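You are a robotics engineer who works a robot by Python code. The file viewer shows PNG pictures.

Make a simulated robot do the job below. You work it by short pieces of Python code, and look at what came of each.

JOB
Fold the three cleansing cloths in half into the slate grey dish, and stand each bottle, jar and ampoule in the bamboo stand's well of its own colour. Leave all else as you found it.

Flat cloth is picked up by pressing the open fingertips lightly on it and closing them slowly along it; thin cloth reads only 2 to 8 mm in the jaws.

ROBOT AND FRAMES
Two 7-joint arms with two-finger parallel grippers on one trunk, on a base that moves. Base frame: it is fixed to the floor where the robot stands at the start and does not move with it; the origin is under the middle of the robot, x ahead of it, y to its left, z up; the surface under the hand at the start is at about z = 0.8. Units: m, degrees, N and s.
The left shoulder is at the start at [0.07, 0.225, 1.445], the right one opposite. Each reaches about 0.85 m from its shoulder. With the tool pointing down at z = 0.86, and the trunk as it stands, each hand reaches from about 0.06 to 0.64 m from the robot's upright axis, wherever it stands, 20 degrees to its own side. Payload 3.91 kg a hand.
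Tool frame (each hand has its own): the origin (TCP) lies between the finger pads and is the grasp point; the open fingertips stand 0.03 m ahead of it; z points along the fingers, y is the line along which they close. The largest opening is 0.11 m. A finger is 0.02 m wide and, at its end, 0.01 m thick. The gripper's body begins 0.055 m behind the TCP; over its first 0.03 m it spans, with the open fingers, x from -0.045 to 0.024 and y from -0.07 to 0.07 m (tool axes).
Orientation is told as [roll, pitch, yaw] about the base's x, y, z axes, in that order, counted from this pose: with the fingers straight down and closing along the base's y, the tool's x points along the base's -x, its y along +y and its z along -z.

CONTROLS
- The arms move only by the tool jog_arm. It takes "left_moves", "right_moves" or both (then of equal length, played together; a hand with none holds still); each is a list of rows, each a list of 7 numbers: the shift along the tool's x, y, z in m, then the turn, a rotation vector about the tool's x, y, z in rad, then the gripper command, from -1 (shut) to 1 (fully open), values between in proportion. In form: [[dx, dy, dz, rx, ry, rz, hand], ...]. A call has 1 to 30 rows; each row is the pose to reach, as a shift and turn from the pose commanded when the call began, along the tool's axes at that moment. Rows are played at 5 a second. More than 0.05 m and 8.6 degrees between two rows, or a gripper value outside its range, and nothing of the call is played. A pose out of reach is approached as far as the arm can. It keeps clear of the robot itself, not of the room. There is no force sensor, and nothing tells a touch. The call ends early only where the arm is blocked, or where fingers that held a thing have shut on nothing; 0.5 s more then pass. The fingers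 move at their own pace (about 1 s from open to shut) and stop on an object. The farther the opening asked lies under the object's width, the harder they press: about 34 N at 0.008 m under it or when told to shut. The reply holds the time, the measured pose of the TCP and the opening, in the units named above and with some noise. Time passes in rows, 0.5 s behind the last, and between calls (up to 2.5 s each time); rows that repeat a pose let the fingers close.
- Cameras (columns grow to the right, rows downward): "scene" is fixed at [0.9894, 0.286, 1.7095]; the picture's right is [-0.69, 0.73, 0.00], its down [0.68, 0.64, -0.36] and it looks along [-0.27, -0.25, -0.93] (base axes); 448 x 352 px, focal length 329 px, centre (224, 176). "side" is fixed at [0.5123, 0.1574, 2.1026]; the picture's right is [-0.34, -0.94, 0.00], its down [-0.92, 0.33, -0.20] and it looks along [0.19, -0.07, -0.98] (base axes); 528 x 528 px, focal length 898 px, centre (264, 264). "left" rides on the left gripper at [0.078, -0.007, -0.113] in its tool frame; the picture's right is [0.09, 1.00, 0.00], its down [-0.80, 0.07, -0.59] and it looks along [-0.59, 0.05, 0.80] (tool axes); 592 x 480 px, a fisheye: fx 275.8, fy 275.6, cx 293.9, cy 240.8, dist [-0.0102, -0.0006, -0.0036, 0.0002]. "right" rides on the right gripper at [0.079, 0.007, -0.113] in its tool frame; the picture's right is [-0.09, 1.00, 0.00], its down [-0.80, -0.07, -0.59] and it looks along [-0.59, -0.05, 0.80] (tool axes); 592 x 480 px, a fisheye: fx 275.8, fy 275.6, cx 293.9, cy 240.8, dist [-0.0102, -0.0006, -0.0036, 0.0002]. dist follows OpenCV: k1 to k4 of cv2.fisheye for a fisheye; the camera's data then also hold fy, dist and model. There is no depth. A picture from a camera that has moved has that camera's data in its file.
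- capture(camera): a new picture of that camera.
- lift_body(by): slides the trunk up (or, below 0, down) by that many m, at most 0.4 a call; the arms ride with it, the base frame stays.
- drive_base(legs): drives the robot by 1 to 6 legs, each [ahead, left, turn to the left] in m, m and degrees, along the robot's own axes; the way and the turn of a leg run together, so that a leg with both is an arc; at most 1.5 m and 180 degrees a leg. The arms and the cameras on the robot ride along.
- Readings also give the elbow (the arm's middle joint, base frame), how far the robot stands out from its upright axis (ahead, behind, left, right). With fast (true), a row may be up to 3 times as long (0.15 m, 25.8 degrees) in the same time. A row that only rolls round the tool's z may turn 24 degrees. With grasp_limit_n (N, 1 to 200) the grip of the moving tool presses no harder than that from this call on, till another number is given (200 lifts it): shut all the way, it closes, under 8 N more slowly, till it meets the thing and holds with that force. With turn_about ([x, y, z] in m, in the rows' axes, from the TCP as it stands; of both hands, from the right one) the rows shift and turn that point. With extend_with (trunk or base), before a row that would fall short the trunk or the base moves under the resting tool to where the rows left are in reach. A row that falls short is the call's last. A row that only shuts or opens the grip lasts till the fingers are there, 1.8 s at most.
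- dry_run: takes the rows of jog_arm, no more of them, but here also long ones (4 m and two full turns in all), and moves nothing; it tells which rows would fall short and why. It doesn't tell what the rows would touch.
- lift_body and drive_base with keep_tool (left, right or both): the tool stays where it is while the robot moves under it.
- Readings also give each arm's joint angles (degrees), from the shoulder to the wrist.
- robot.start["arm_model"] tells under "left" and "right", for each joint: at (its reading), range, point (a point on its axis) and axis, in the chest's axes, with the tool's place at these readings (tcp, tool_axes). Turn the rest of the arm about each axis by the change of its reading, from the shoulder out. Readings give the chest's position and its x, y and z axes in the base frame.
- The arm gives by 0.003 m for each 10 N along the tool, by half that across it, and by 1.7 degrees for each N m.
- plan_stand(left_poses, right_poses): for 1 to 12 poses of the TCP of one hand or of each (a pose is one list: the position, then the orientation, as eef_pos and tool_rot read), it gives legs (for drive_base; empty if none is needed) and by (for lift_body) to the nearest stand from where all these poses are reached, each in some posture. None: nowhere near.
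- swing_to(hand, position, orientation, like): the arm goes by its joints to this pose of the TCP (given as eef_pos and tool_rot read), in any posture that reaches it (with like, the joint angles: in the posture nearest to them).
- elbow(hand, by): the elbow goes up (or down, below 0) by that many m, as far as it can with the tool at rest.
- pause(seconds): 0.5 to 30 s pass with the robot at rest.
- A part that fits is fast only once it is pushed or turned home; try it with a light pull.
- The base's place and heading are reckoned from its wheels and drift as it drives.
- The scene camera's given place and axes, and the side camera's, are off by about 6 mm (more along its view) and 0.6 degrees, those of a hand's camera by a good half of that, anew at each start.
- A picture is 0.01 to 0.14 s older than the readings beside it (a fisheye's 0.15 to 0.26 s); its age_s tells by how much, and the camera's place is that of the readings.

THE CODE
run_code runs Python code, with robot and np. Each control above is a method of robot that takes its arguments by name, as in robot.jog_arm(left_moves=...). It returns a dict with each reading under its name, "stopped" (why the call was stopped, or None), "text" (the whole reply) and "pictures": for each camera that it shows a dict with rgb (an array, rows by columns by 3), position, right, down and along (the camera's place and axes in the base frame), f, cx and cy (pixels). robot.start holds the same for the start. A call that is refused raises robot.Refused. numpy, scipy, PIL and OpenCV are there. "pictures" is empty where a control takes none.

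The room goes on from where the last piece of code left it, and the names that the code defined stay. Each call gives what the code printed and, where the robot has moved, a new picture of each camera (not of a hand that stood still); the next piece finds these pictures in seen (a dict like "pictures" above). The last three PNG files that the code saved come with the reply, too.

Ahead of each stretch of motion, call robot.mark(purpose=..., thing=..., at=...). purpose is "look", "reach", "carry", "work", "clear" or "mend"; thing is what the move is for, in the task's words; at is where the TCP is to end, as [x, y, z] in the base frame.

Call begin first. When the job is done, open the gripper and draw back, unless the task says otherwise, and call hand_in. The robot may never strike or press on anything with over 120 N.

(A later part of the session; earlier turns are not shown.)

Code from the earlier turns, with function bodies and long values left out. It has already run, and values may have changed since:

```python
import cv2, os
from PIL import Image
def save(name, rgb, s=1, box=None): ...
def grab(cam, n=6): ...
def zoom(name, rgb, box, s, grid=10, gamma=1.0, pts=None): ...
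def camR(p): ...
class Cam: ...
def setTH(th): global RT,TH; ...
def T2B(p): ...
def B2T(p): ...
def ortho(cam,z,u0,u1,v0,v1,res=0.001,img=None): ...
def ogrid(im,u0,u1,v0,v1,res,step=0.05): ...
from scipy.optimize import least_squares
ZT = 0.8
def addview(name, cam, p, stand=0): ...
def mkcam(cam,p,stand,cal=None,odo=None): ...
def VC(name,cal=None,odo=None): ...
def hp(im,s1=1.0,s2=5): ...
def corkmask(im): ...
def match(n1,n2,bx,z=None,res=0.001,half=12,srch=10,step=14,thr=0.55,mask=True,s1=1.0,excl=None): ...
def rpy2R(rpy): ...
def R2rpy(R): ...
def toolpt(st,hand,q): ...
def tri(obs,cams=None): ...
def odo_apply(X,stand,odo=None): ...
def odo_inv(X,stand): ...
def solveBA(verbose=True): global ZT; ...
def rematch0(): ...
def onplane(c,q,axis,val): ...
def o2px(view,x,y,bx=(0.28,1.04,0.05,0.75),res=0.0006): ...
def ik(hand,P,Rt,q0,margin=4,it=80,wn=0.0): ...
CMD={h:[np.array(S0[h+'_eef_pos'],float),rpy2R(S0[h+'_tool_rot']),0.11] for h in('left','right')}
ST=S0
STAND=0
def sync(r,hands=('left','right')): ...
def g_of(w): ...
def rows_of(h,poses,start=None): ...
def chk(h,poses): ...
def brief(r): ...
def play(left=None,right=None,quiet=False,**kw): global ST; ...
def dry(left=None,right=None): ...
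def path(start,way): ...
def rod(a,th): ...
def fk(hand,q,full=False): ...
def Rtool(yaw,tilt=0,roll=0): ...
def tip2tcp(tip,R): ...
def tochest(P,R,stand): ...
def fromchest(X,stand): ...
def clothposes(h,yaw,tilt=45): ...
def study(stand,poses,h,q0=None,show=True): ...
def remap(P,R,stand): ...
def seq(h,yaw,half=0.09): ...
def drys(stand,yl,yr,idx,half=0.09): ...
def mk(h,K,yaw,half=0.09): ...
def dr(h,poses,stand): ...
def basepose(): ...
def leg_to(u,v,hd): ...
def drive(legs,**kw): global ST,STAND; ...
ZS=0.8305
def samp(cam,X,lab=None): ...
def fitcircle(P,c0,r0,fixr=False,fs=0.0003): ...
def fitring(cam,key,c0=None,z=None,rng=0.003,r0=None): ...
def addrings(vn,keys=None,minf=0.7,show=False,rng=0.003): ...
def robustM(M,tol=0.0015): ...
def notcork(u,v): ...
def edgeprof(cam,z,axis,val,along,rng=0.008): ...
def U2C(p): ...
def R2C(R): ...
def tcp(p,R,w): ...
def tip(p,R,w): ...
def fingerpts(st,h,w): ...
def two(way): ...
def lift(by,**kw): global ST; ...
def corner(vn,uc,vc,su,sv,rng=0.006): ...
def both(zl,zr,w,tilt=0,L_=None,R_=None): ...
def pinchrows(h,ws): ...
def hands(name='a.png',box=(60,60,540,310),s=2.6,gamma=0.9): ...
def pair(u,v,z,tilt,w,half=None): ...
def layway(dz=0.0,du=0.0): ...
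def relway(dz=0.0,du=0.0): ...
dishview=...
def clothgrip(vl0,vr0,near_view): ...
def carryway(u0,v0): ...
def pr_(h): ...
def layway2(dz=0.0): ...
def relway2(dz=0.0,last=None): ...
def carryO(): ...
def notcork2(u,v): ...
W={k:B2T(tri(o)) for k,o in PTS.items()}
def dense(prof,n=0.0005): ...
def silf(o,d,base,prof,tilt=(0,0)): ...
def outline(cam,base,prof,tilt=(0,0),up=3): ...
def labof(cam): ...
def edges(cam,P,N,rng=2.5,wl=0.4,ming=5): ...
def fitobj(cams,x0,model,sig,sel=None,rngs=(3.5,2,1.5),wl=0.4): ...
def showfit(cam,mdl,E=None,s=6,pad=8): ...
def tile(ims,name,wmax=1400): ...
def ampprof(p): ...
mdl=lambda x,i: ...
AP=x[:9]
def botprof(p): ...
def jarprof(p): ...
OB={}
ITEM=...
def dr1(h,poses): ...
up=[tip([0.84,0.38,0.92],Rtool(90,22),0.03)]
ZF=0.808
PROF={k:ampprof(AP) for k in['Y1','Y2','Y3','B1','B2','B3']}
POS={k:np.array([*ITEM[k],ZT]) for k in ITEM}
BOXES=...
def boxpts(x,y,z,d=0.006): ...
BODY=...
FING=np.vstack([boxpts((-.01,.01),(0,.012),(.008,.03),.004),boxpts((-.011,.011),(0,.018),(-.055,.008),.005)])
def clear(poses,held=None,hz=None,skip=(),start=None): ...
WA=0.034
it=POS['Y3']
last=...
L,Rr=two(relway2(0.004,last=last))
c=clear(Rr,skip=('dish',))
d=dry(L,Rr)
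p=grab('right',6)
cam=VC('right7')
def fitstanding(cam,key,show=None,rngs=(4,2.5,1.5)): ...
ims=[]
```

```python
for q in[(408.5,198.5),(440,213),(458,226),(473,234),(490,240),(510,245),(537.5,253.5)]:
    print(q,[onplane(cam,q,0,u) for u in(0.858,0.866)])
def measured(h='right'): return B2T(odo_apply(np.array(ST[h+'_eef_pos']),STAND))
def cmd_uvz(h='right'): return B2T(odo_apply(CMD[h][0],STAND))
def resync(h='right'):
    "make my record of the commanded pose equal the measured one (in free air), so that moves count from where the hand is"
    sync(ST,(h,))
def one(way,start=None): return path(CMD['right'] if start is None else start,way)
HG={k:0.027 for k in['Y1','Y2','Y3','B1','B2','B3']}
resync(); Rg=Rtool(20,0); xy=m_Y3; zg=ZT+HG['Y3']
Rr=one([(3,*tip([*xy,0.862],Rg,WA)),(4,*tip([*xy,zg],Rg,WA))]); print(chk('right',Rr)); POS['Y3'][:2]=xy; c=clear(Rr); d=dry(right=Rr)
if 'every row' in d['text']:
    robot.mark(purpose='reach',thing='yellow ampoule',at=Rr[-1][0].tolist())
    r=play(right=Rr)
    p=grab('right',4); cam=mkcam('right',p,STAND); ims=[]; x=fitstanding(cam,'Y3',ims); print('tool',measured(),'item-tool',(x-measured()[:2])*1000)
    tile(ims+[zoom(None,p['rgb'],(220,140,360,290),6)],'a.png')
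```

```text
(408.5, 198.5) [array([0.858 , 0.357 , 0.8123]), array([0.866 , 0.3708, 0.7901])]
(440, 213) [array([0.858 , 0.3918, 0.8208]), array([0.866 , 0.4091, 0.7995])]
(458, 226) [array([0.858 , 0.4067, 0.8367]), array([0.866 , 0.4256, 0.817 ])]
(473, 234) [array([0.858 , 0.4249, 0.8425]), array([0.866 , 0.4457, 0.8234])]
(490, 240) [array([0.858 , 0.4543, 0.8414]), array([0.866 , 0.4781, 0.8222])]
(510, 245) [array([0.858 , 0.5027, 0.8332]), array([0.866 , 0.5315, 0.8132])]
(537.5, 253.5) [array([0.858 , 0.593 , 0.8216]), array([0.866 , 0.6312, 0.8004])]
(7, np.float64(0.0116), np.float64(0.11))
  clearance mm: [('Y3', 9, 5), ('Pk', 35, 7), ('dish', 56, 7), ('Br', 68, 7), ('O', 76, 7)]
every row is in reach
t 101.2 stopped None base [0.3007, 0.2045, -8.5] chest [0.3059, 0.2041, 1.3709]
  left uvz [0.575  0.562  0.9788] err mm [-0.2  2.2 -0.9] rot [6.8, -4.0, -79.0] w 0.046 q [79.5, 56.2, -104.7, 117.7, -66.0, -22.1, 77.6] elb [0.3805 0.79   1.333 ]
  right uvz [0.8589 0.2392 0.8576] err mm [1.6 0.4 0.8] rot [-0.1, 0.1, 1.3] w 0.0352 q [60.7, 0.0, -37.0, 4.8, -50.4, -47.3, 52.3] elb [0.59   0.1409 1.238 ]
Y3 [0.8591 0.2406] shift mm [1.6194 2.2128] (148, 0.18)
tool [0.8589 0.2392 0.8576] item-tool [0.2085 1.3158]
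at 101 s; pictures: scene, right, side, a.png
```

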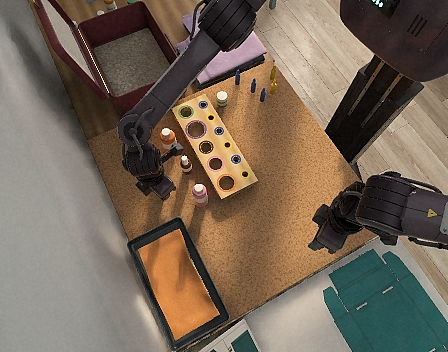

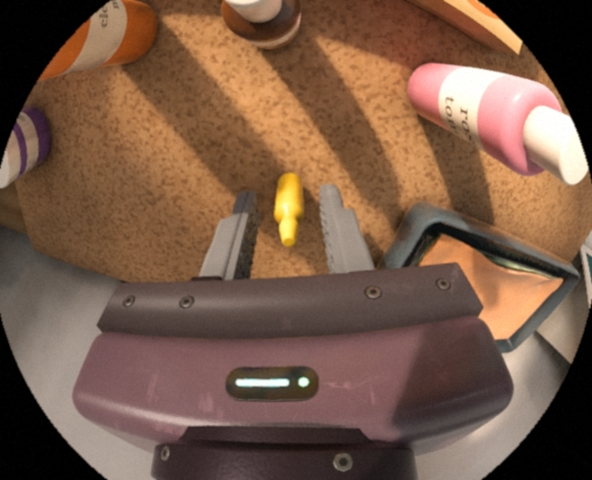

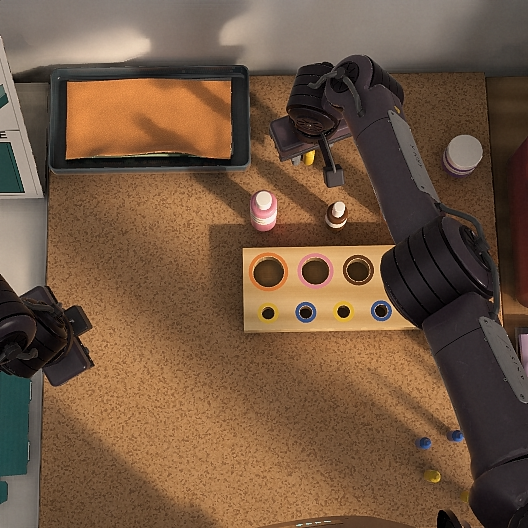

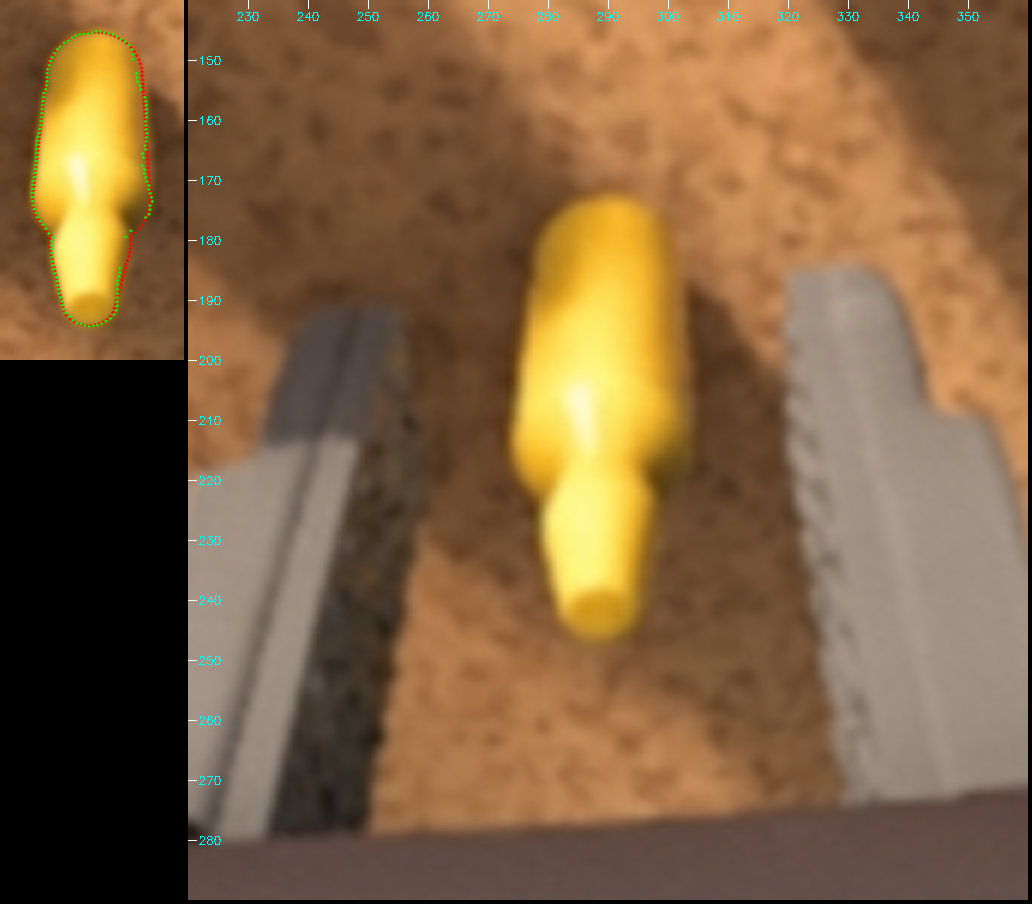

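```python
HELD={}
def grip(key,force=15,shift=(0,0)):
    P,R,w=CMD['right']; P=P+T2B([shift[0],shift[1],0])
    r=play(right=[(P,R,0.0)]*2,grasp_limit_n=force,quiet=True)
    m=measured(); HELD.update(key=key,h=m[2]-0.03-POS[key][2]); print('gripped',key,'width',r['right_grip_width'],'tips above its foot',round(HELD['h'],4),'stopped',r['stopped']); return r
def hover(wk,R,gap=0.005,off=(0,0)): return tip([W[wk][0]+off[0],W[wk][1]+off[1],ZS+gap+HELD['h']],R,0.0)
def go(Rr,purpose,thing,skip=(),minc=0.004,held=False,**kw):
    print(chk('right',Rr)); c=clear(Rr,held=HELD['key'] if held else None,hz=HELD.get('h'),skip=skip); d=robot.dry_run(right_moves=rows_of('right',Rr))
    if 'every row' not in d['text'] or c<minc: print('NOT RUN',d['text']); return None
    robot.mark(purpose=purpose,thing=thing,at=Rr[-1][0].tolist()); r=play(right=Rr,quiet=True,**kw)
    print('t',r['time_s'],'uvz',measured(),'err',np.round(B2T(np.array(r['right_eef_pos'])-CMD['right'][0])*1000,1),'rot',r['right_tool_rot'],'w',r['right_grip_width'],'q',r['right_joint angles'],'elb',B2T(r['right_elbow'])); return r
robot.mark(purpose='reach',thing='yellow ampoule',at=CMD['right'][0].tolist())
r=grip('Y3',15,(0,0.001))
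if 0.012<r['right_grip_width']<0.019:
    w=W['wy1']; h=HELD['h']
    Rr=one([(4,*tip([0.853,0.243,0.885],Rg,0)),(4,*tip([0.79,0.253,0.94],Rg,0)),(5,*tip([0.655,0.295,0.925],Rg,0)),(3,*hover('wy1',Rg,0.022)),(3,*hover('wy1',Rg))])
    r=go(Rr,'carry','yellow ampoule',held=True)
    p=grab('right',5); zoom('a.png',p['rgb'],(190,90,400,280),6)
```

```text
gripped Y3 width 0.015 tips above its foot 0.0285 stopped None
(19, np.float64(0.0332), np.float64(0.0))
  clearance mm: [('stand', 5, 19), ('Pk', 29, 10), ('Br', 45, 9), ('dish', 64, 1), ('wall', 79, 1)]
NOT RUN right hand would fall short: row 8, 9, 10, 11, 12, 13, 14, 15, 16, 17, 18, 19 (row 8: the arm would meet the robot's body; short by 0.004 m and 0.0 degrees; another posture of the arm reaches the last pose; with extend_with the robot looks for a place from which the rows are in reach)
at 104 s; pictures: scene, right, side, a.png
```

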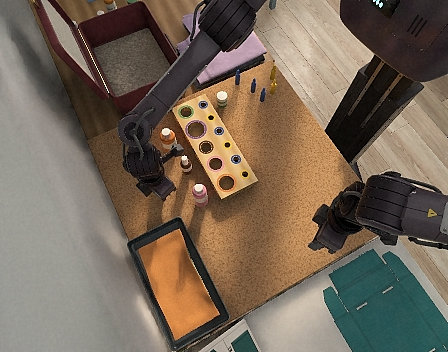

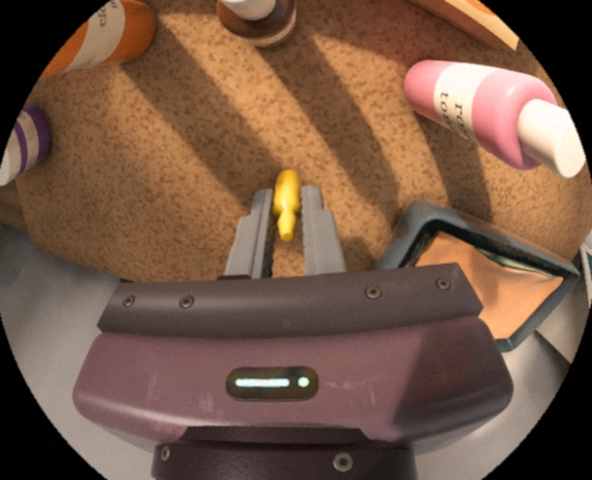

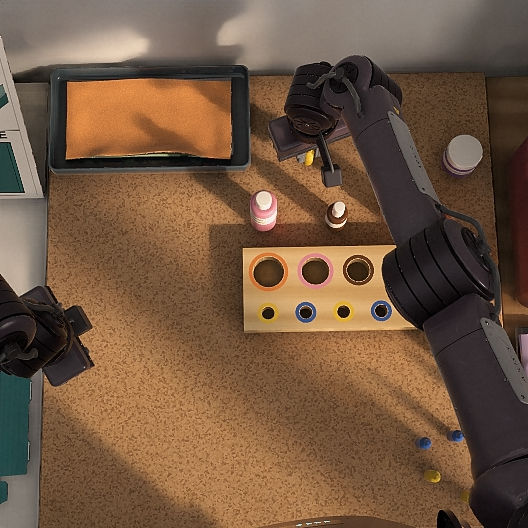

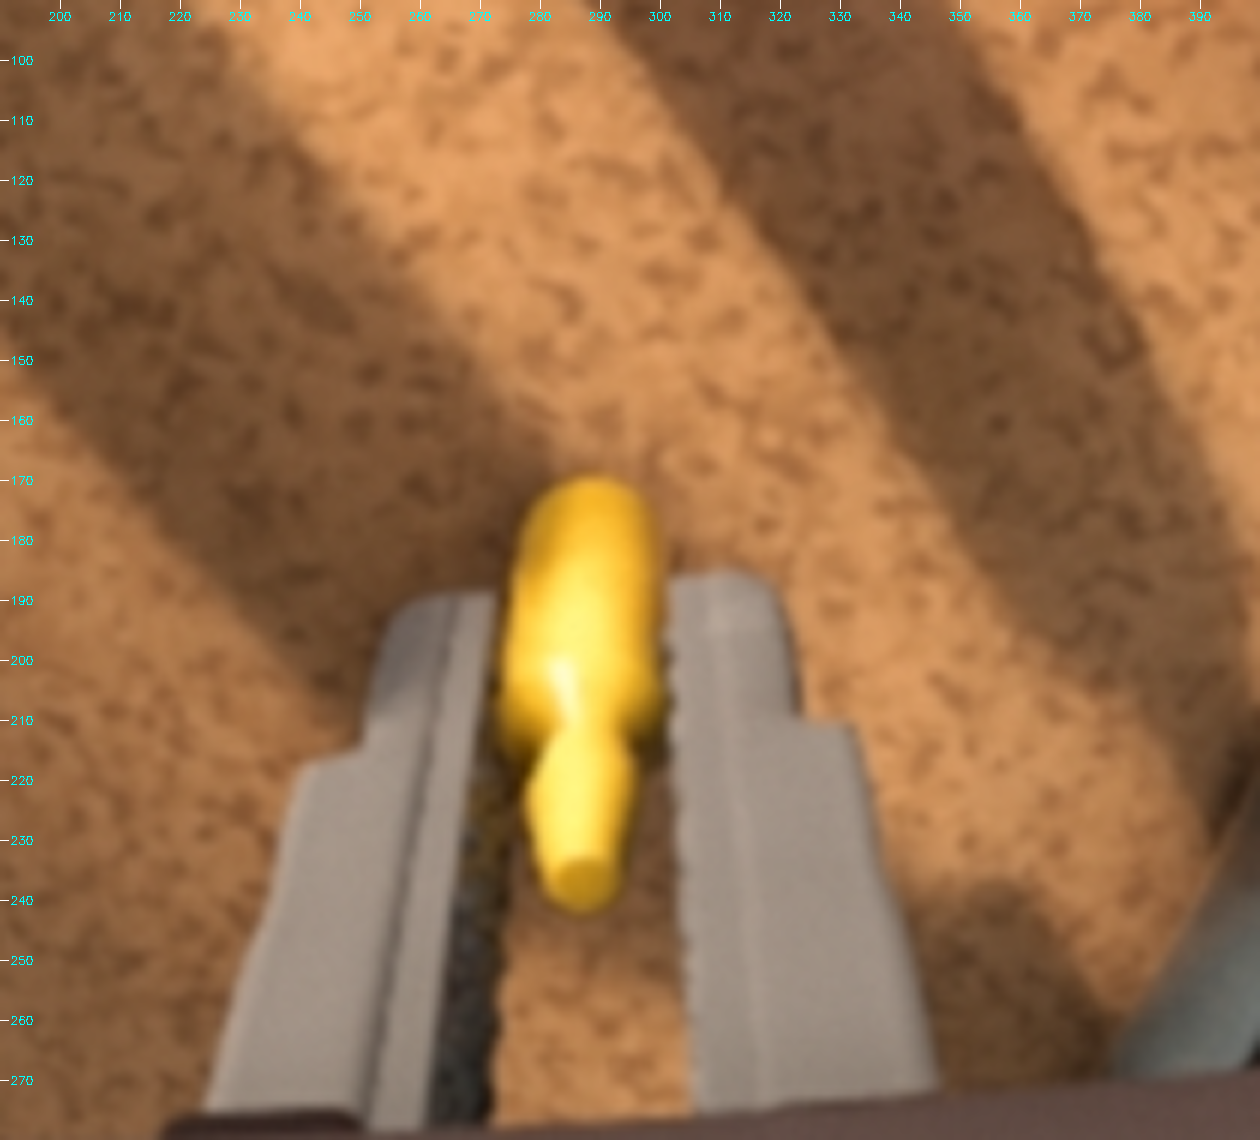

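```python
def record_held(cam,show=None):
    "the held thing still stands on the table: fix its foot and axis in the camera's frame"
    key=HELD['key']; m=lambda x,i:((x[0],x[1],POS[key][2]),PROF[key],(x[2],x[3]))
    x,D,q=fitobj([cam],np.r_[measured()[:2],0,0],m,[.003,.003,.01,.01],rngs=(4,2.5,1.5))
    X=T2B([x[0],x[1],POS[key][2]]); HELD['Xc']=cam.R.T@(X-cam.t); HELD['ac']=cam.R.T@T2B([x[2],x[3],1.0])
    print('held foot - tool mm',(x[:2]-measured()[:2])*1000,'tilt deg',np.degrees(x[2:]),q)
    if show is not None: show.append(showfit(cam,m(x,0),D[0][3],s=6))
ims=[]; record_held(mkcam('right',p,STAND),ims); tile(ims,'a.png')
for yaw,t in[(20,12),(20,20),(-10,0),(-10,12),(-25,0),(-25,12),(50,12)]:
    Re=Rtool(yaw,0)
    Rr=one([(4,*tip([0.853,0.243,0.885],Rtool(20,2),0)),(4,*tip([0.79,0.255,0.94],Rtool(20+(yaw-20)*.4,t),0)),(5,*tip([0.66,0.295,0.92],Rtool(20+(yaw-20)*.9,t*.8),0)),(3,*hover('wy1',Re,0.022)),(3,*hover('wy1',Re))])
    print(yaw,t,dr1('right',Rr+[hover('wy1',Re,-0.022),hover('wy1',Re,0.03)]))
```

```text
held foot - tool mm [-1.3547 -0.2188] tilt deg [-0.4104  0.3154] (128, 0.18)
20 12 ok
20 20 ok
-10 0 ok
-10 12 ok
-25 0 ok
-25 12 ok
50 12 ok
at 104 s; pictures: scene, side, a.png
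```

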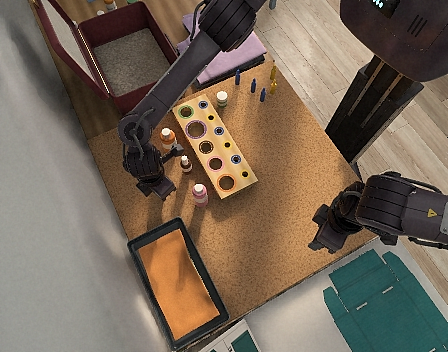

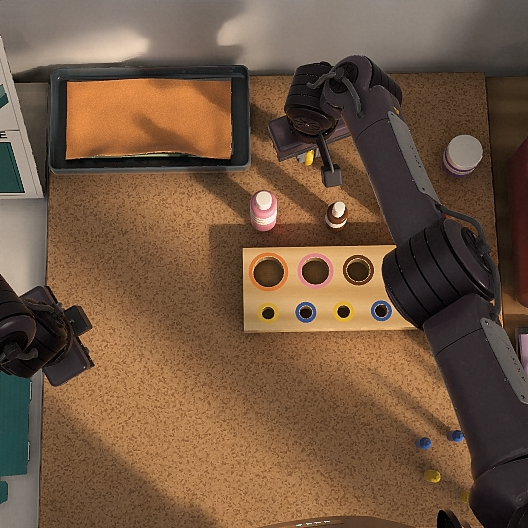

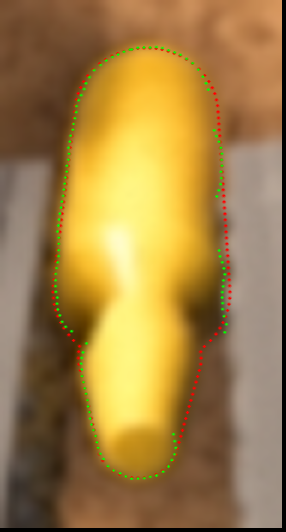

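```python
def foot_in_tool(cam):
    X=odo_inv(cam.t+cam.R@HELD['Xc'],STAND); HELD['xt']=rpy2R(ST['right_tool_rot']).T@(X-np.array(ST['right_eef_pos'])); print('foot in tool mm',HELD['xt']*1000)
foot_in_tool(mkcam('right',p,STAND))
def hover(wk,R,gap=0.005,off=(0,0)):
    Rc=R2C(R); return (U2C([W[wk][0]+off[0],W[wk][1]+off[1],ZS+gap])-Rc@HELD['xt'],Rc,0.0)
Re=Rtool(-10)
Rr=one([(4,*tip([0.853,0.243,0.885],Rtool(18),0)),(4,*tip([0.79,0.255,0.94],Rtool(8),0)),(5,*tip([0.66,0.295,0.92],Rtool(-7),0)),(3,*hover('wy1',Re,0.022)),(3,*hover('wy1',Re))])
r=go(Rr,'carry','yellow ampoule',held=True)
p=grab('right',6); zoom('a.png',p['rgb'],(190,110,400,280),6)
```

```text
foot in tool mm [ 1.247   0.557  58.5218]
(19, np.float64(0.0316), np.float64(3.0))
  clearance mm: [('stand', 5, 19), ('Pk', 26, 10), ('Br', 46, 9), ('dish', 64, 1), ('wall', 79, 1)]
t 109.8 uvz [0.6223 0.307  0.8946] err [1.4 2.  0.6] rot [-0.3, 0.3, -28.6] w 0.015 q [-2.2, -0.8, -23.2, 97.3, -15.9, -96.0, 59.1] elb [0.3316 0.0934 1.071 ]
at 110 s; pictures: scene, right, side, a.png
```

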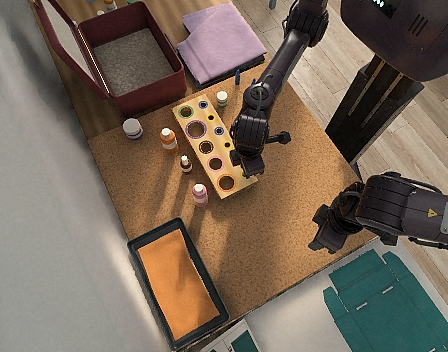

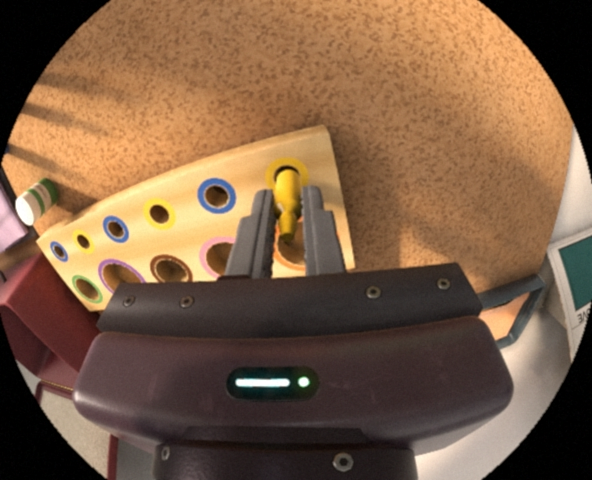

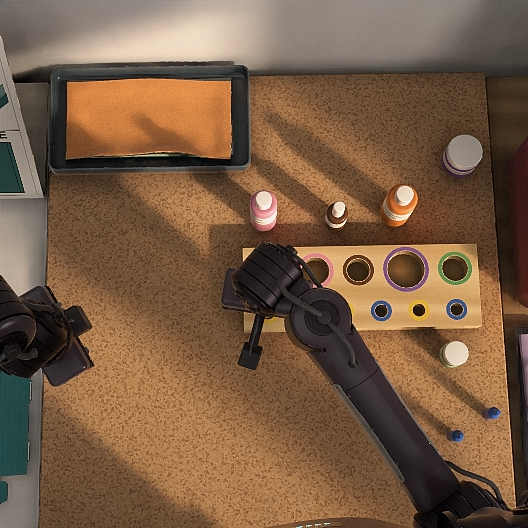

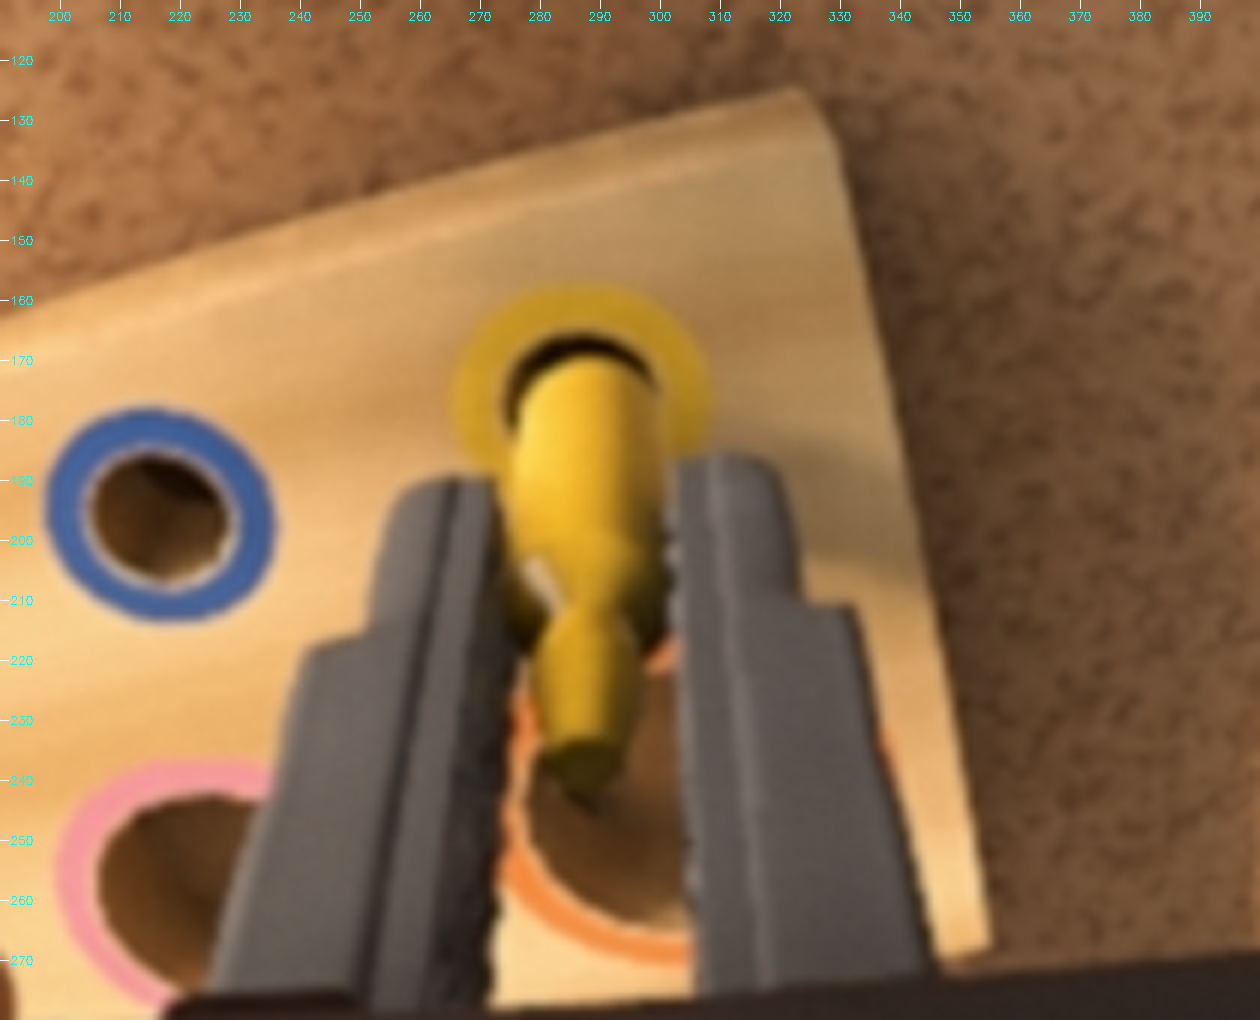

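```python
RR={'wO':.0284,'wPk':.0260,'wBr':.0222,'wP':.0329,'wG':.0244,'wy1':.0151,'wy2':.0151,'wy3':.0151,'wb1':.0148,'wb2':.0148,'wb3':.0148}
def occl(cam,held=None):
    m=np.zeros(cam.rgb.shape[:2],np.uint8); P=np.array(ST['right_eef_pos']); R=rpy2R(ST['right_tool_rot']); w=ST['right_grip_width']+0.002
    for s in(1,-1):
        for y1,z0,z1 in[(.012,.008,.031),(.018,-.06,.009)]:
            q=cam.proj(odo_apply(P+(boxpts((-.011,.011),(w/2,w/2+y1),(z0,z1),.01)*[1,s,1])@R.T,STAND)); cv2.fillConvexPoly(m,cv2.convexHull(np.round(q).astype(np.int32)),1)
    cv2.fillPoly(m,[np.array([(110,281),(458,260),(520,400),(520,480),(70,480),(70,390)])],1)
    an=np.linspace(0,2*np.pi,24)
    for k,b in POS.items():
        if k==HELD.get('key') and held is not None: b=held
        pr=PROF[k]
        for a_,b_ in zip(pr[:-1],pr[1:]):
            if k!=HELD.get('key') and b[2]>0.804:
                if b[2]+b_[0]<ZS: continue
                a_=(max(a_[0],ZS-b[2]),a_[1])
            X=np.array([[b[0]+r*np.cos(t),b[1]+r*np.sin(t),b[2]+z] for z,r in(a_,b_) for t in an])
            if k!=HELD.get('key') and b[2]<0.804 and np.hypot(*(B2T(cam.t)-b)[:2])>0.2: continue
            cv2.fillConvexPoly(m,cv2.convexHull(np.round(cam.proj(T2B(X))).astype(np.int32)),1)
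    return cv2.dilate(m,np.ones((5,5),np.uint8))>0
def locate(cam,wk,held=None,show=None):
    m=occl(cam,held); x=np.zeros(4); c0=W[wk][:2]; an=np.linspace(0,2*np.pi,90,endpoint=False)
    keys=[k for k in RR if np.linalg.norm(W[k][:2]-c0)<0.135]
    def cen(k,x): d=W[k][:2]-c0; return c0+x[:2]+d+x[3]*np.array([-d[1],d[0]])
    for rng in(5,2.5,1.5):
        D={}
        for k in keys:
            c=cen(k,x); f=lambda r:cam.proj(T2B(np.c_[c[0]+r*np.cos(an),c[1]+r*np.sin(an),np.full(90,ZS+x[2])]))
            P=f(RR[k]); Tn=np.roll(P,-1,0)-np.roll(P,1,0); N=np.c_[Tn[:,1],-Tn[:,0]]; N/=np.linalg.norm(N,axis=1,keepdims=True); dP=f(RR[k]+0.001)-P; N*=np.sign((N*dP).sum(1))[:,None]
            ppm=np.median((N*dP).sum(1)); E,ok=edges(cam,P+N*(max(0,rng-3*ppm)),N,min(rng,max(3.2*ppm,1.5)),0.4,4); i=np.clip(E.astype(int),0,[591,479]); ok&=~m[i[:,1],i[:,0]]&(np.hypot(E[:,0]-294,E[:,1]-241)<285)
            if ok.sum()>8: D[k]=E[ok]
        def rs(y,k): return np.linalg.norm(B2T(cam.onz(D[k],ZS+y[2]))[:,:2]-cen(k,y),axis=1)-RR[k]
        def res(y):
            r=[]
            for k in D: e=rs(y,k)/0.00025; r.append(np.sign(e)*np.sqrt(np.log1p(e*e))*(0.5 if k==wk else 0.25))
            return np.r_[np.concatenate(r),y/[.005,.005,.001,.005]]
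        x=least_squares(res,x,x_scale=0.001).x
    own=None
    if wk in D:
        Pw=B2T(cam.onz(D[wk],ZS+x[2]))[:,:2]; own=fitcircle(Pw,cen(wk,x),RR[wk],True)[0][:2]
    print('stand shift mm',np.round(x[:3]*1000,2),'turn',round(np.degrees(x[3]),2),'own ring',None if own is None else np.round((own-c0)*1000,2),{k:(len(D[k]),round(float(np.median(np.abs(rs(x,k))))*1000,2)) for k in D})
    if show is not None: show+= [q for k in D for q in D[k]]
    return np.r_[c0+x[:2],ZS+x[2]]
def heldpose(cam):
    b=B2T(cam.t+cam.R@HELD['Xc']); a=B2T(cam.R@HELD['ac']); return b,a[:2]/a[2]
def align(wk,box=None,s=6):
    p=grab('right',6); cam=mkcam('right',p,STAND); key=HELD['key']; b,tl=heldpose(cam); pts=[]
    c=locate(cam,wk,b,pts)
    m=lambda x,i:((b[0]+x[0],b[1]+x[1],b[2]),PROF[key],tl)
    x,D,q=fitobj([cam],[0,0],m,[.001,.001],sel=lambda i,P,hz:hz<HELD['h']*0.7,rngs=(2,1.5))
    off=c[:2]-b[:2]
    print('foot',b,'tilt deg',np.degrees(tl).round(2),'refit mm',(x*1000).round(2),q,'gap mm',round((b[2]-c[2])*1000,1),'=> move mm',(off*1000).round(2),'or',((off-x)*1000).round(2))
    q0=cam.proj(T2B(c)); hw=int(max(45,RR[wk]*2600)); box=(int(q0[0]-hw*1.8),int(max(0,q0[1]-hw*0.8)),int(q0[0]+hw*1.8),int(q0[1]+hw*1.3)); s=min(7,1300/(box[2]-box[0]))
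    im=zoom(None,p['rgb'],box,s,grid=0)
    an=np.linspace(0,2*np.pi,60); r=PROF[key][1][1]
    for Q,col in[(pts,(0,255,0)),(outline(cam,b,PROF[key],tl)[0],(255,0,0)),(cam.proj(T2B(np.c_[b[0]+r*np.cos(an),b[1]+r*np.sin(an),np.full(60,c[2])])),(0,255,255))]:
        for q_ in Q: cv2.circle(im,(int((q_[0]-box[0])*s*16-8),int((q_[1]-box[1])*s*16-8)),16,col,-1,cv2.LINE_AA,4)
    Image.fromarray(im).save('a.png'); HELD.update(off=off,off2=off-x,gap=b[2]-c[2],tl=tl); return off,off-x
o1,o2=align('wy1')
```

```text
stand shift mm [ 1.49  0.46 -1.08] turn 0.09 own ring [1.46 0.44] {'wPk': (28, 0.14), 'wy1': (52, 0.07), 'wy2': (90, 0.09), 'wb1': (82, 0.08)}
foot [0.6205 0.3076 0.8358] tilt deg [0.04 0.4 ] refit mm [-0.55  0.43] (41, 0.14) gap mm 6.4 => move mm [ 0.73 -1.44] or [ 1.28 -1.87]
at 110 s; pictures: a.png
```

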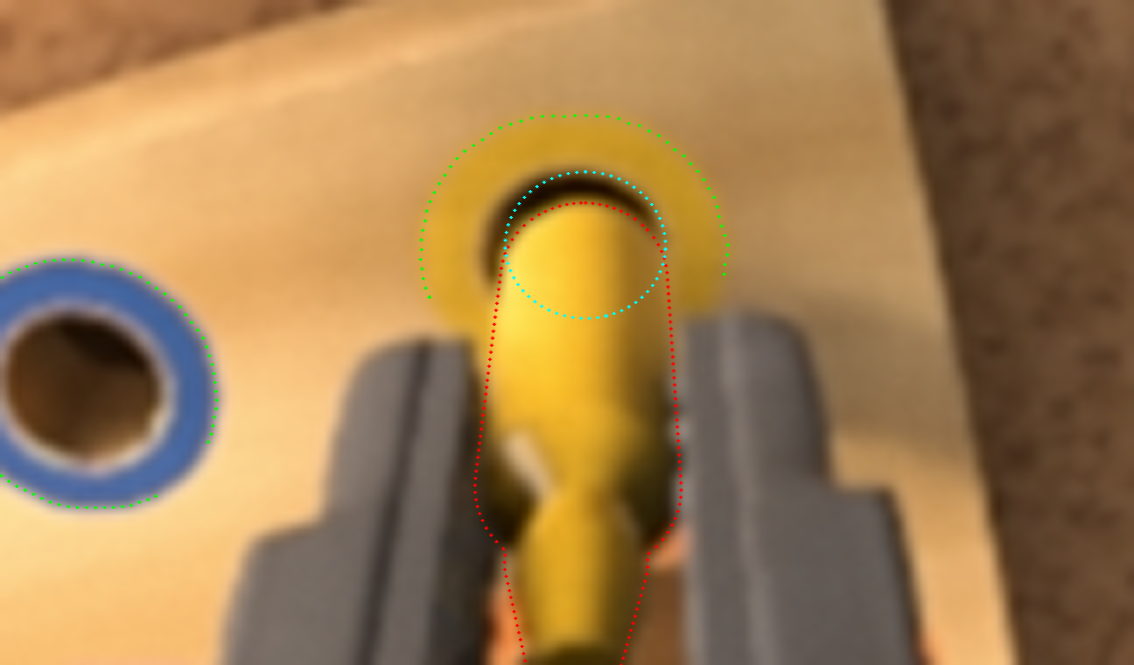

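```python
THING={'Y1':'yellow ampoule','Y2':'yellow ampoule','Y3':'yellow ampoule','B1':'blue ampoule','B2':'blue ampoule','B3':'blue ampoule','G':'green jar','P':'purple jar','O':'orange bottle','Pk':'pink bottle','Br':'brown bottle'}
def slipcheck():
    p=grab('right',3); cam=mkcam('right',p,STAND); b,tl=heldpose(cam); key=HELD['key']; return p,cam,b,tl
def insert(wk,off,first=0.0045):
    P,R,w=CMD['right']; gap=HELD['gap']; d=R2C(np.eye(3))@T2B([off[0],off[1],0]); m0=measured(); dn=np.array([0,0,-1.0]); key=HELD['key']
    full=gap+0.0215
    robot.mark(purpose='carry',thing=THING[key],at=(P+d+dn*full).tolist())
    s=[0.1*gap,0.35*gap,0.7*gap,gap+0.001,gap+first]
    r=play(right=[(P+d+dn*z,R,0.0) for z in s],quiet=True); m1=measured()
    e=(m1-m0-[off[0],off[1],-s[-1]])*1000; print('entered: off aim mm',e.round(1),r['stopped'])
    if e[2]>1.8 or r['stopped']: print('MEETS THE RIM'); return False
    r=play(right=[(P+d+dn*z,R,0.0) for z in np.linspace(s[-1],full,5)[1:]],quiet=True); m2=measured()
    e=(m2-m0-[off[0],off[1],-full])*1000; print('down: off aim mm',e.round(1),r['stopped'],'tips z',round(m2[2]-0.03,4),'w',r['right_grip_width'])
    return True
ok=insert('wy1',(0.0007,-0.0016))
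p=grab('right',5); zoom('a.png',p['rgb'],(190,130,400,280),6)
```

```text
entered: off aim mm [ 0.2 -0.4 -0.1] None
down: off aim mm [ 0.3 -0.1  0.2] None tips z 0.8369 w 0.015
at 112 s; pictures: scene, right, side, a.png
```

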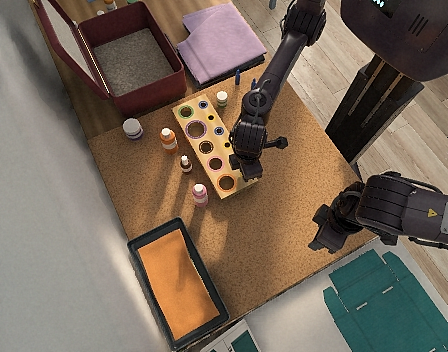

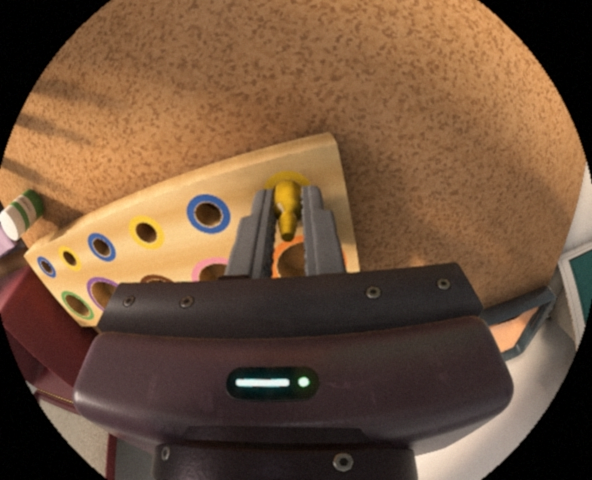

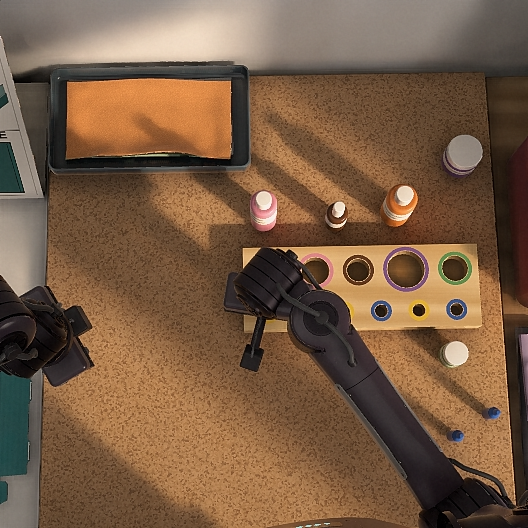

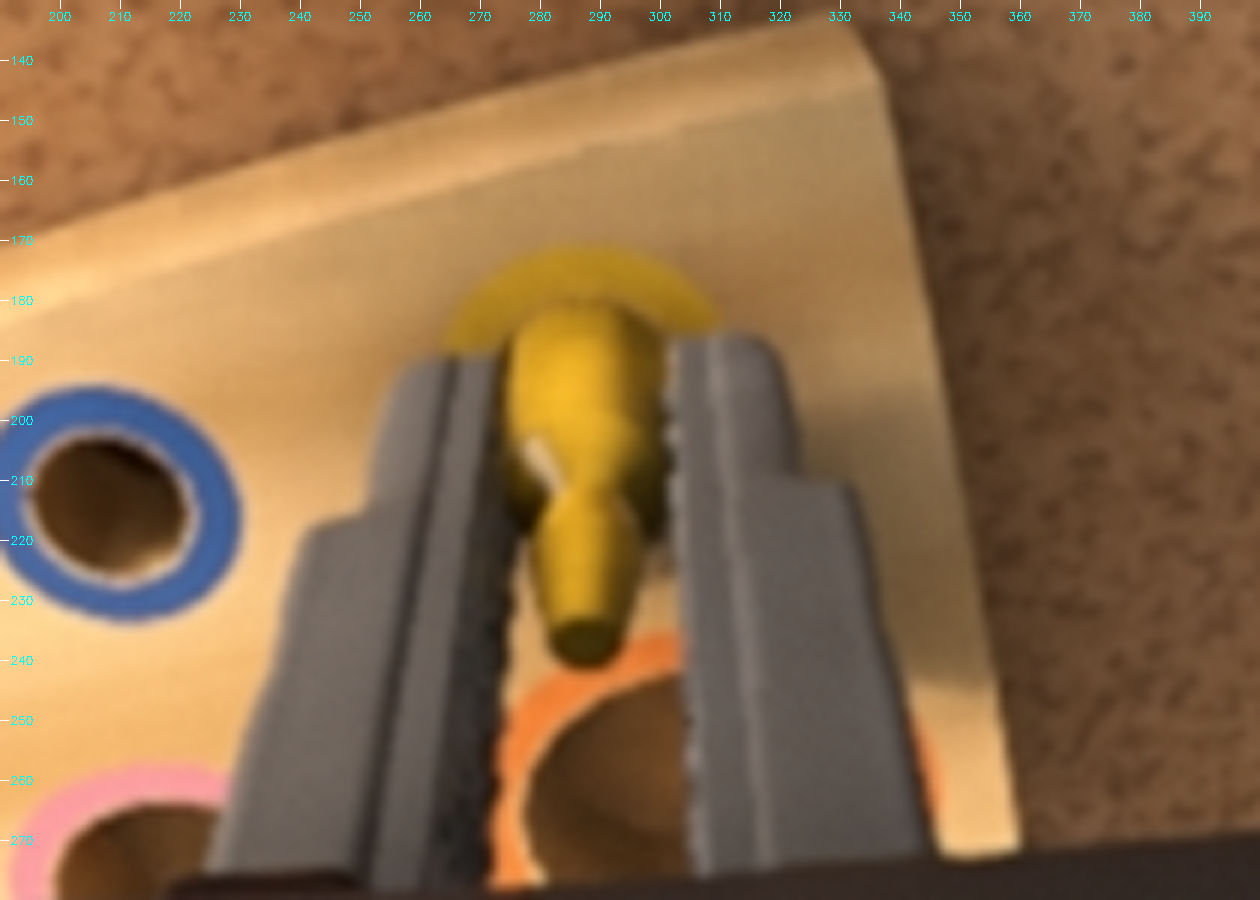

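```python
def leave(wk,wopen,rise_to):
    "rows that open the fingers and rise straight off the placed thing"
    P,R,w=CMD['right']; key=HELD['key']; POS[key]=np.array([W[wk][0],W[wk][1],ZF]); zt=measured()[2]-0.03
    return [(P,R,wopen)],P,R,zt
def onward(wk,wopen,ztop,way,nrise=3):
    first,P,R,zt=leave(wk,wopen,ztop)
    return first+path((P,R,wopen),[(nrise,P+[0,0,ztop-zt],R,wopen)]+way)
def go2(Rr,k,thing0,thing1,skip=(),minc=0.003):
    "first k rows: let go and rise; the rest: reach for the next thing"
    print(chk('right',Rr)); c=clear(Rr[1:],start=Rr[0],skip=skip); d=robot.dry_run(right_moves=rows_of('right',Rr))
    if 'every row' not in d['text'] or c<minc: print('NOT RUN',d['text']); return None
    robot.mark(purpose='clear',thing=thing0,at=Rr[k-1][0].tolist()); r=play(right=Rr[:k],quiet=True); HELD.clear()
    if r['stopped']: return r
    robot.mark(purpose='reach',thing=thing1,at=Rr[-1][0].tolist()); r=play(right=Rr[k:],quiet=True)
    print('t',r['time_s'],'uvz',measured(),'err',np.round(B2T(np.array(r['right_eef_pos'])-CMD['right'][0])*1000,1),'rot',r['right_tool_rot'],'w',r['right_grip_width'],'q',r['right_joint angles'],'elb',B2T(r['right_elbow'])); return r
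resync(); POS['P'][:2]=(0.852,0.0125); it=POS['P']; Rg=Rtool(-55); HG['P']=0.027
Rr=onward('wy1',WA,0.888,[(5,*tip([0.70,0.21,0.935],Rtool(-22,6),0.05)),(5,*tip([0.82,0.055,0.925],Rtool(-48,4),0.076)),(4,*tip([it[0],it[1],0.868],Rg,0.076))])
fut=[tip([it[0],it[1],ZT+.027],Rg,.076),tip([it[0],it[1],0.87],Rg,.052),tip([0.74,0.025,0.875],Rtool(-40),.052),tip([0.68,0.106,0.865],Rtool(-25),.052),tip([0.68,0.106,0.835],Rtool(-25),.052)]
print(dr1('right',Rr+fut)); clear(fut[:1],start=Rr[-1])
r=go2(Rr,4,'yellow ampoule','purple jar')
p=grab('right',5); cam=mkcam('right',p,STAND); ims=[]; x=fitstanding(cam,'P',ims); tile(ims,'a.png')
```

```text
ok
  clearance mm: [('P', 12, 1), ('lid', 19, 1), ('case', 27, 1), ('O', 54, 1), ('wall', 76, 1)]
(18, np.float64(0.0463), np.float64(5.22))
  clearance mm: [('Y3', 9, 1), ('stand', 10, 1), ('lid', 19, 17), ('P', 23, 17), ('O', 31, 11)]
t 118.4 uvz [0.8512 0.0122 0.8976] err [-0.8 -0.3 -0.4] rot [0.2, 0.0, -73.7] w 0.0759 q [28.0, 8.5, 15.9, 59.5, -2.0, -88.2, 49.3] elb [0.4899 0.0594 1.119 ]
P [0.8529 0.0137] shift mm [0.8749 1.2098] (226, 0.4)
at 118 s; pictures: scene, right, side, a.png
```

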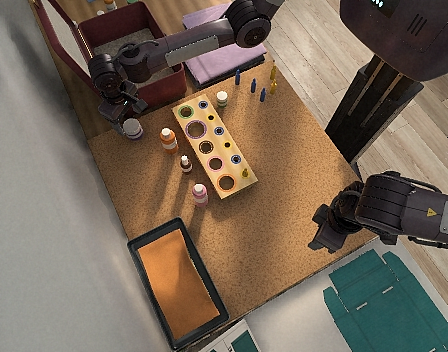

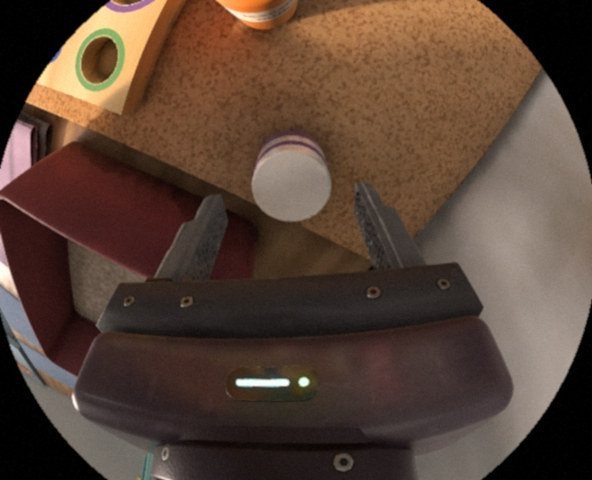

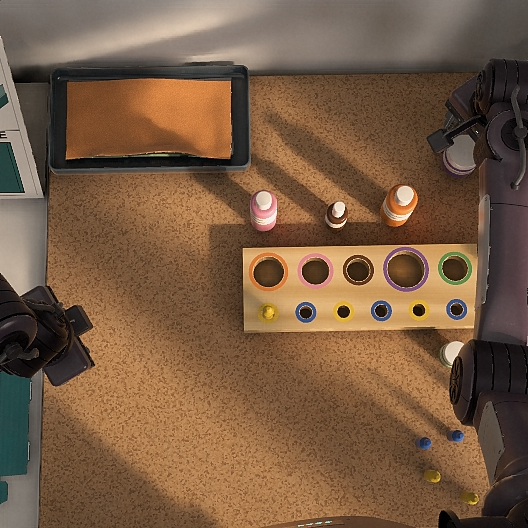

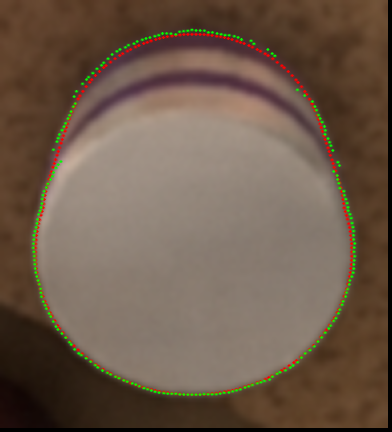

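```python
cams=[cam,VC('right7'),VC('side1')]
m=lambda x,i:((x[5+2*i],x[6+2*i],ZT),jarprof(x[:5]),(0,0))
x,D,q=fitobj(cams,[.026,.0017,.035,.0255,.049,*x,*m_P,.8516,.0137],m,[.001,.0004,.003,.001,.002]+[.002]*6,rngs=(2.5,1.5)); print(x*1000,q)
xy=x[5:7]; PROF['P']=jarprof(x[:5]); POS['P'][:2]=xy
def descend_and_grip(key,xy,Rg,wopen,force=15,n=5):
    resync(); z=ZT+HG[key]; z0=measured()[2]-0.03
    Rr=one([(max(2,n//2),*tip([*xy,(z0+z)/2],Rg,wopen)),(n-n//2,*tip([*xy,z],Rg,wopen))])
    r=go(Rr,'reach',THING[key])
    if r is None or r['stopped']: return None
    return grip_rec(key,force)
def grip_rec(key,force=15):
    r=grip(key,force); p=grab('right',5); cam=mkcam('right',p,STAND); ims=[]; record_held(cam,ims); foot_in_tool(cam); tile(ims,'a.png'); return r
r=descend_and_grip('P',xy,Rg,0.076,force=20)
```

```text
[ 25.7816   1.8153  34.2715  25.5747  50.7716 852.3639  14.7133 851.6972  11.1129 851.193   14.0471] (506, 0.17)
(5, np.float64(0.0124), np.float64(0.14))
  clearance mm: [('P', 12, 2), ('lid', 20, 1), ('case', 28, 5), ('O', 53, 5), ('wall', 76, 2)]
t 119.9 uvz [0.8526 0.0141 0.8569] err [ 0.3 -0.6  0.1] rot [0.1, 0.0, -73.3] w 0.0759 q [29.9, 9.1, 15.1, 50.0, -1.7, -80.9, 48.9] elb [0.4978 0.0579 1.125 ]
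gripped P width 0.0504 tips above its foot 0.0272 stopped None
held foot - tool mm [ 0.865 -0.628] tilt deg [-0.0173  0.1876] (231, 0.2)
foot in tool mm [-1.1116  0.5446 57.2183]
at 122 s; pictures: scene, right, side, a.png
```

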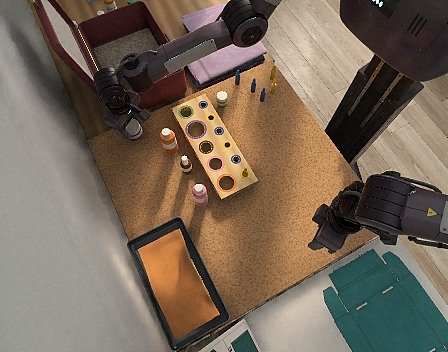

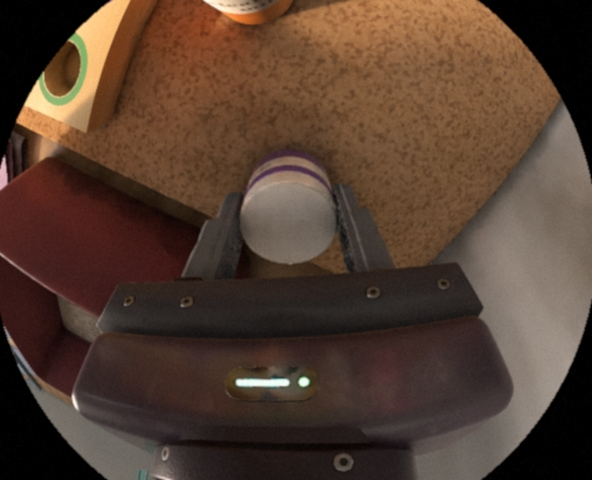

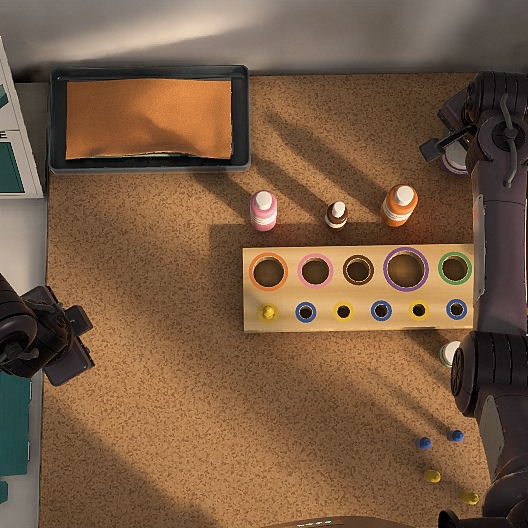

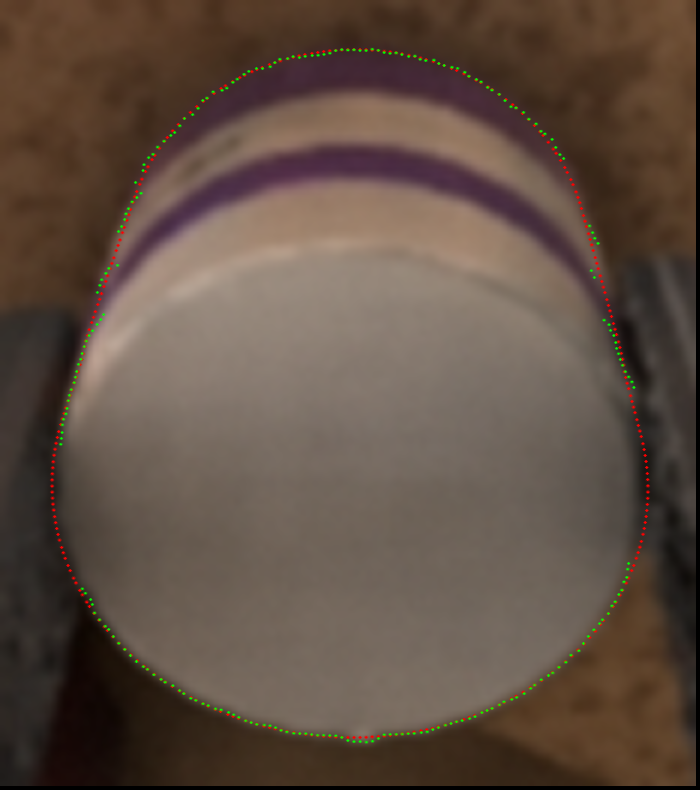

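```python
resync_needed=False
Re=Rtool(-25)
Rr=one([(3,*tip([0.845,0.016,0.868],Rtool(-54),0)),(4,*tip([0.755,0.028,0.885],Rtool(-44),0)),(4,*tip([0.688,0.085,0.885],Rtool(-29),0)),(2,*hover('wP',Re,0.016)),(3,*hover('wP',Re))])
print(dr1('right',Rr+[hover('wP',Re,-0.022),hover('wP',Re,0.015)]))
r=go(Rr,'carry','purple jar',held=True)
if r: o1,o2=align('wP')
```

```text
ok
(16, np.float64(0.0289), np.float64(3.75))
  clearance mm: [('stand', 5, 16), ('lid', 21, 1), ('O', 27, 10), ('case', 31, 1), ('Br', 73, 15)]
t 123.4 stopped stopped in row 5 (right hand): the held thing left the tool; the commanded pose is now the measured one base [0.3008, 0.2045, -8.5] chest [0.3033, 0.204, 1.371]
  left uvz [0.5739 0.5615 0.9795] err mm [-1.4  2.  -0.2] rot [6.9, -4.0, -79.0] w 0.046 q [79.5, 56.1, -104.7, 117.6, -66.0, -22.0, 77.5] elb [0.3805 0.79   1.333 ]
  right uvz [0.808  0.0191 0.9115] err mm [  94.7 -123.    18.8] rot [0.0, -0.3, -67.8] w 0.0393 q [18.9, 5.9, 17.2, 74.6, -4.0, -94.0, 45.2] elb [0.4468 0.0649 1.096 ]
time_s: 123.4
left_eef_pos: [0.722, 0.3497, 0.9795]
left_tool_rot: [6.9, -4.0, -79.0]
left_grip_width: 0.046
left_joint angles: [79.5, 56.1, -104.7, 117.6, -66.0, -22.0, 77.5]
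left_elbow: [0.614, 0.626, 1.333]
right_eef_pos: [0.772, -0.2389, 0.9115]
right_tool_rot: [0.0, -0.3, -67.8]
right_grip_width: 0.0393
right_joint angles: [18.9, 5.9, 17.2, 74.6, -4.0, -94.0, 45.2]
right_elbow: [0.444, -0.082, 1.096]
right joints allow a turn about the tool's z of: [210.0, -290.0]
trunk travel left (down, up): [-0.866, 0.074]
robot x, y, heading: [0.3008, 0.2045, -8.5]
stands out: [0.59, 0.26, 0.54, 0.42]
chest position: [0.3033, 0.204, 1.371]
chest axes: [[0.9892, -0.1464, -0.0027], [0.1464, 0.9892, -0.0004], [0.0027, 0.0, 1.0]]
stopped in row 5 (right hand): the held thing left the tool; the commanded pose is now the measured one
t 123.4 uvz [0.808  0.0191 0.9115] err [129.2 -86.1  18.8] rot [0.0, -0.3, -67.8] w 0.0393 q [18.9, 5.9, 17.2, 74.6, -4.0, -94.0, 45.2] elb [0.4468 0.0649 1.096 ]
stand shift mm [ 0.23 -0.32  0.33] turn 0.08 own ring [ 0.23 -0.41] {'wP': (31, 0.35), 'wG': (83, 0.32), 'wb3': (52, 0.21)}
foot [0.81   0.0186 0.8536] tilt deg [-0.26  0.32] refit mm [-0.56 -0.74] (2, 0.14) gap mm 22.8 => move mm [-129.29   86.92] or [-128.73   87.66]
at 123 s; pictures: scene, right, side, a.png
```

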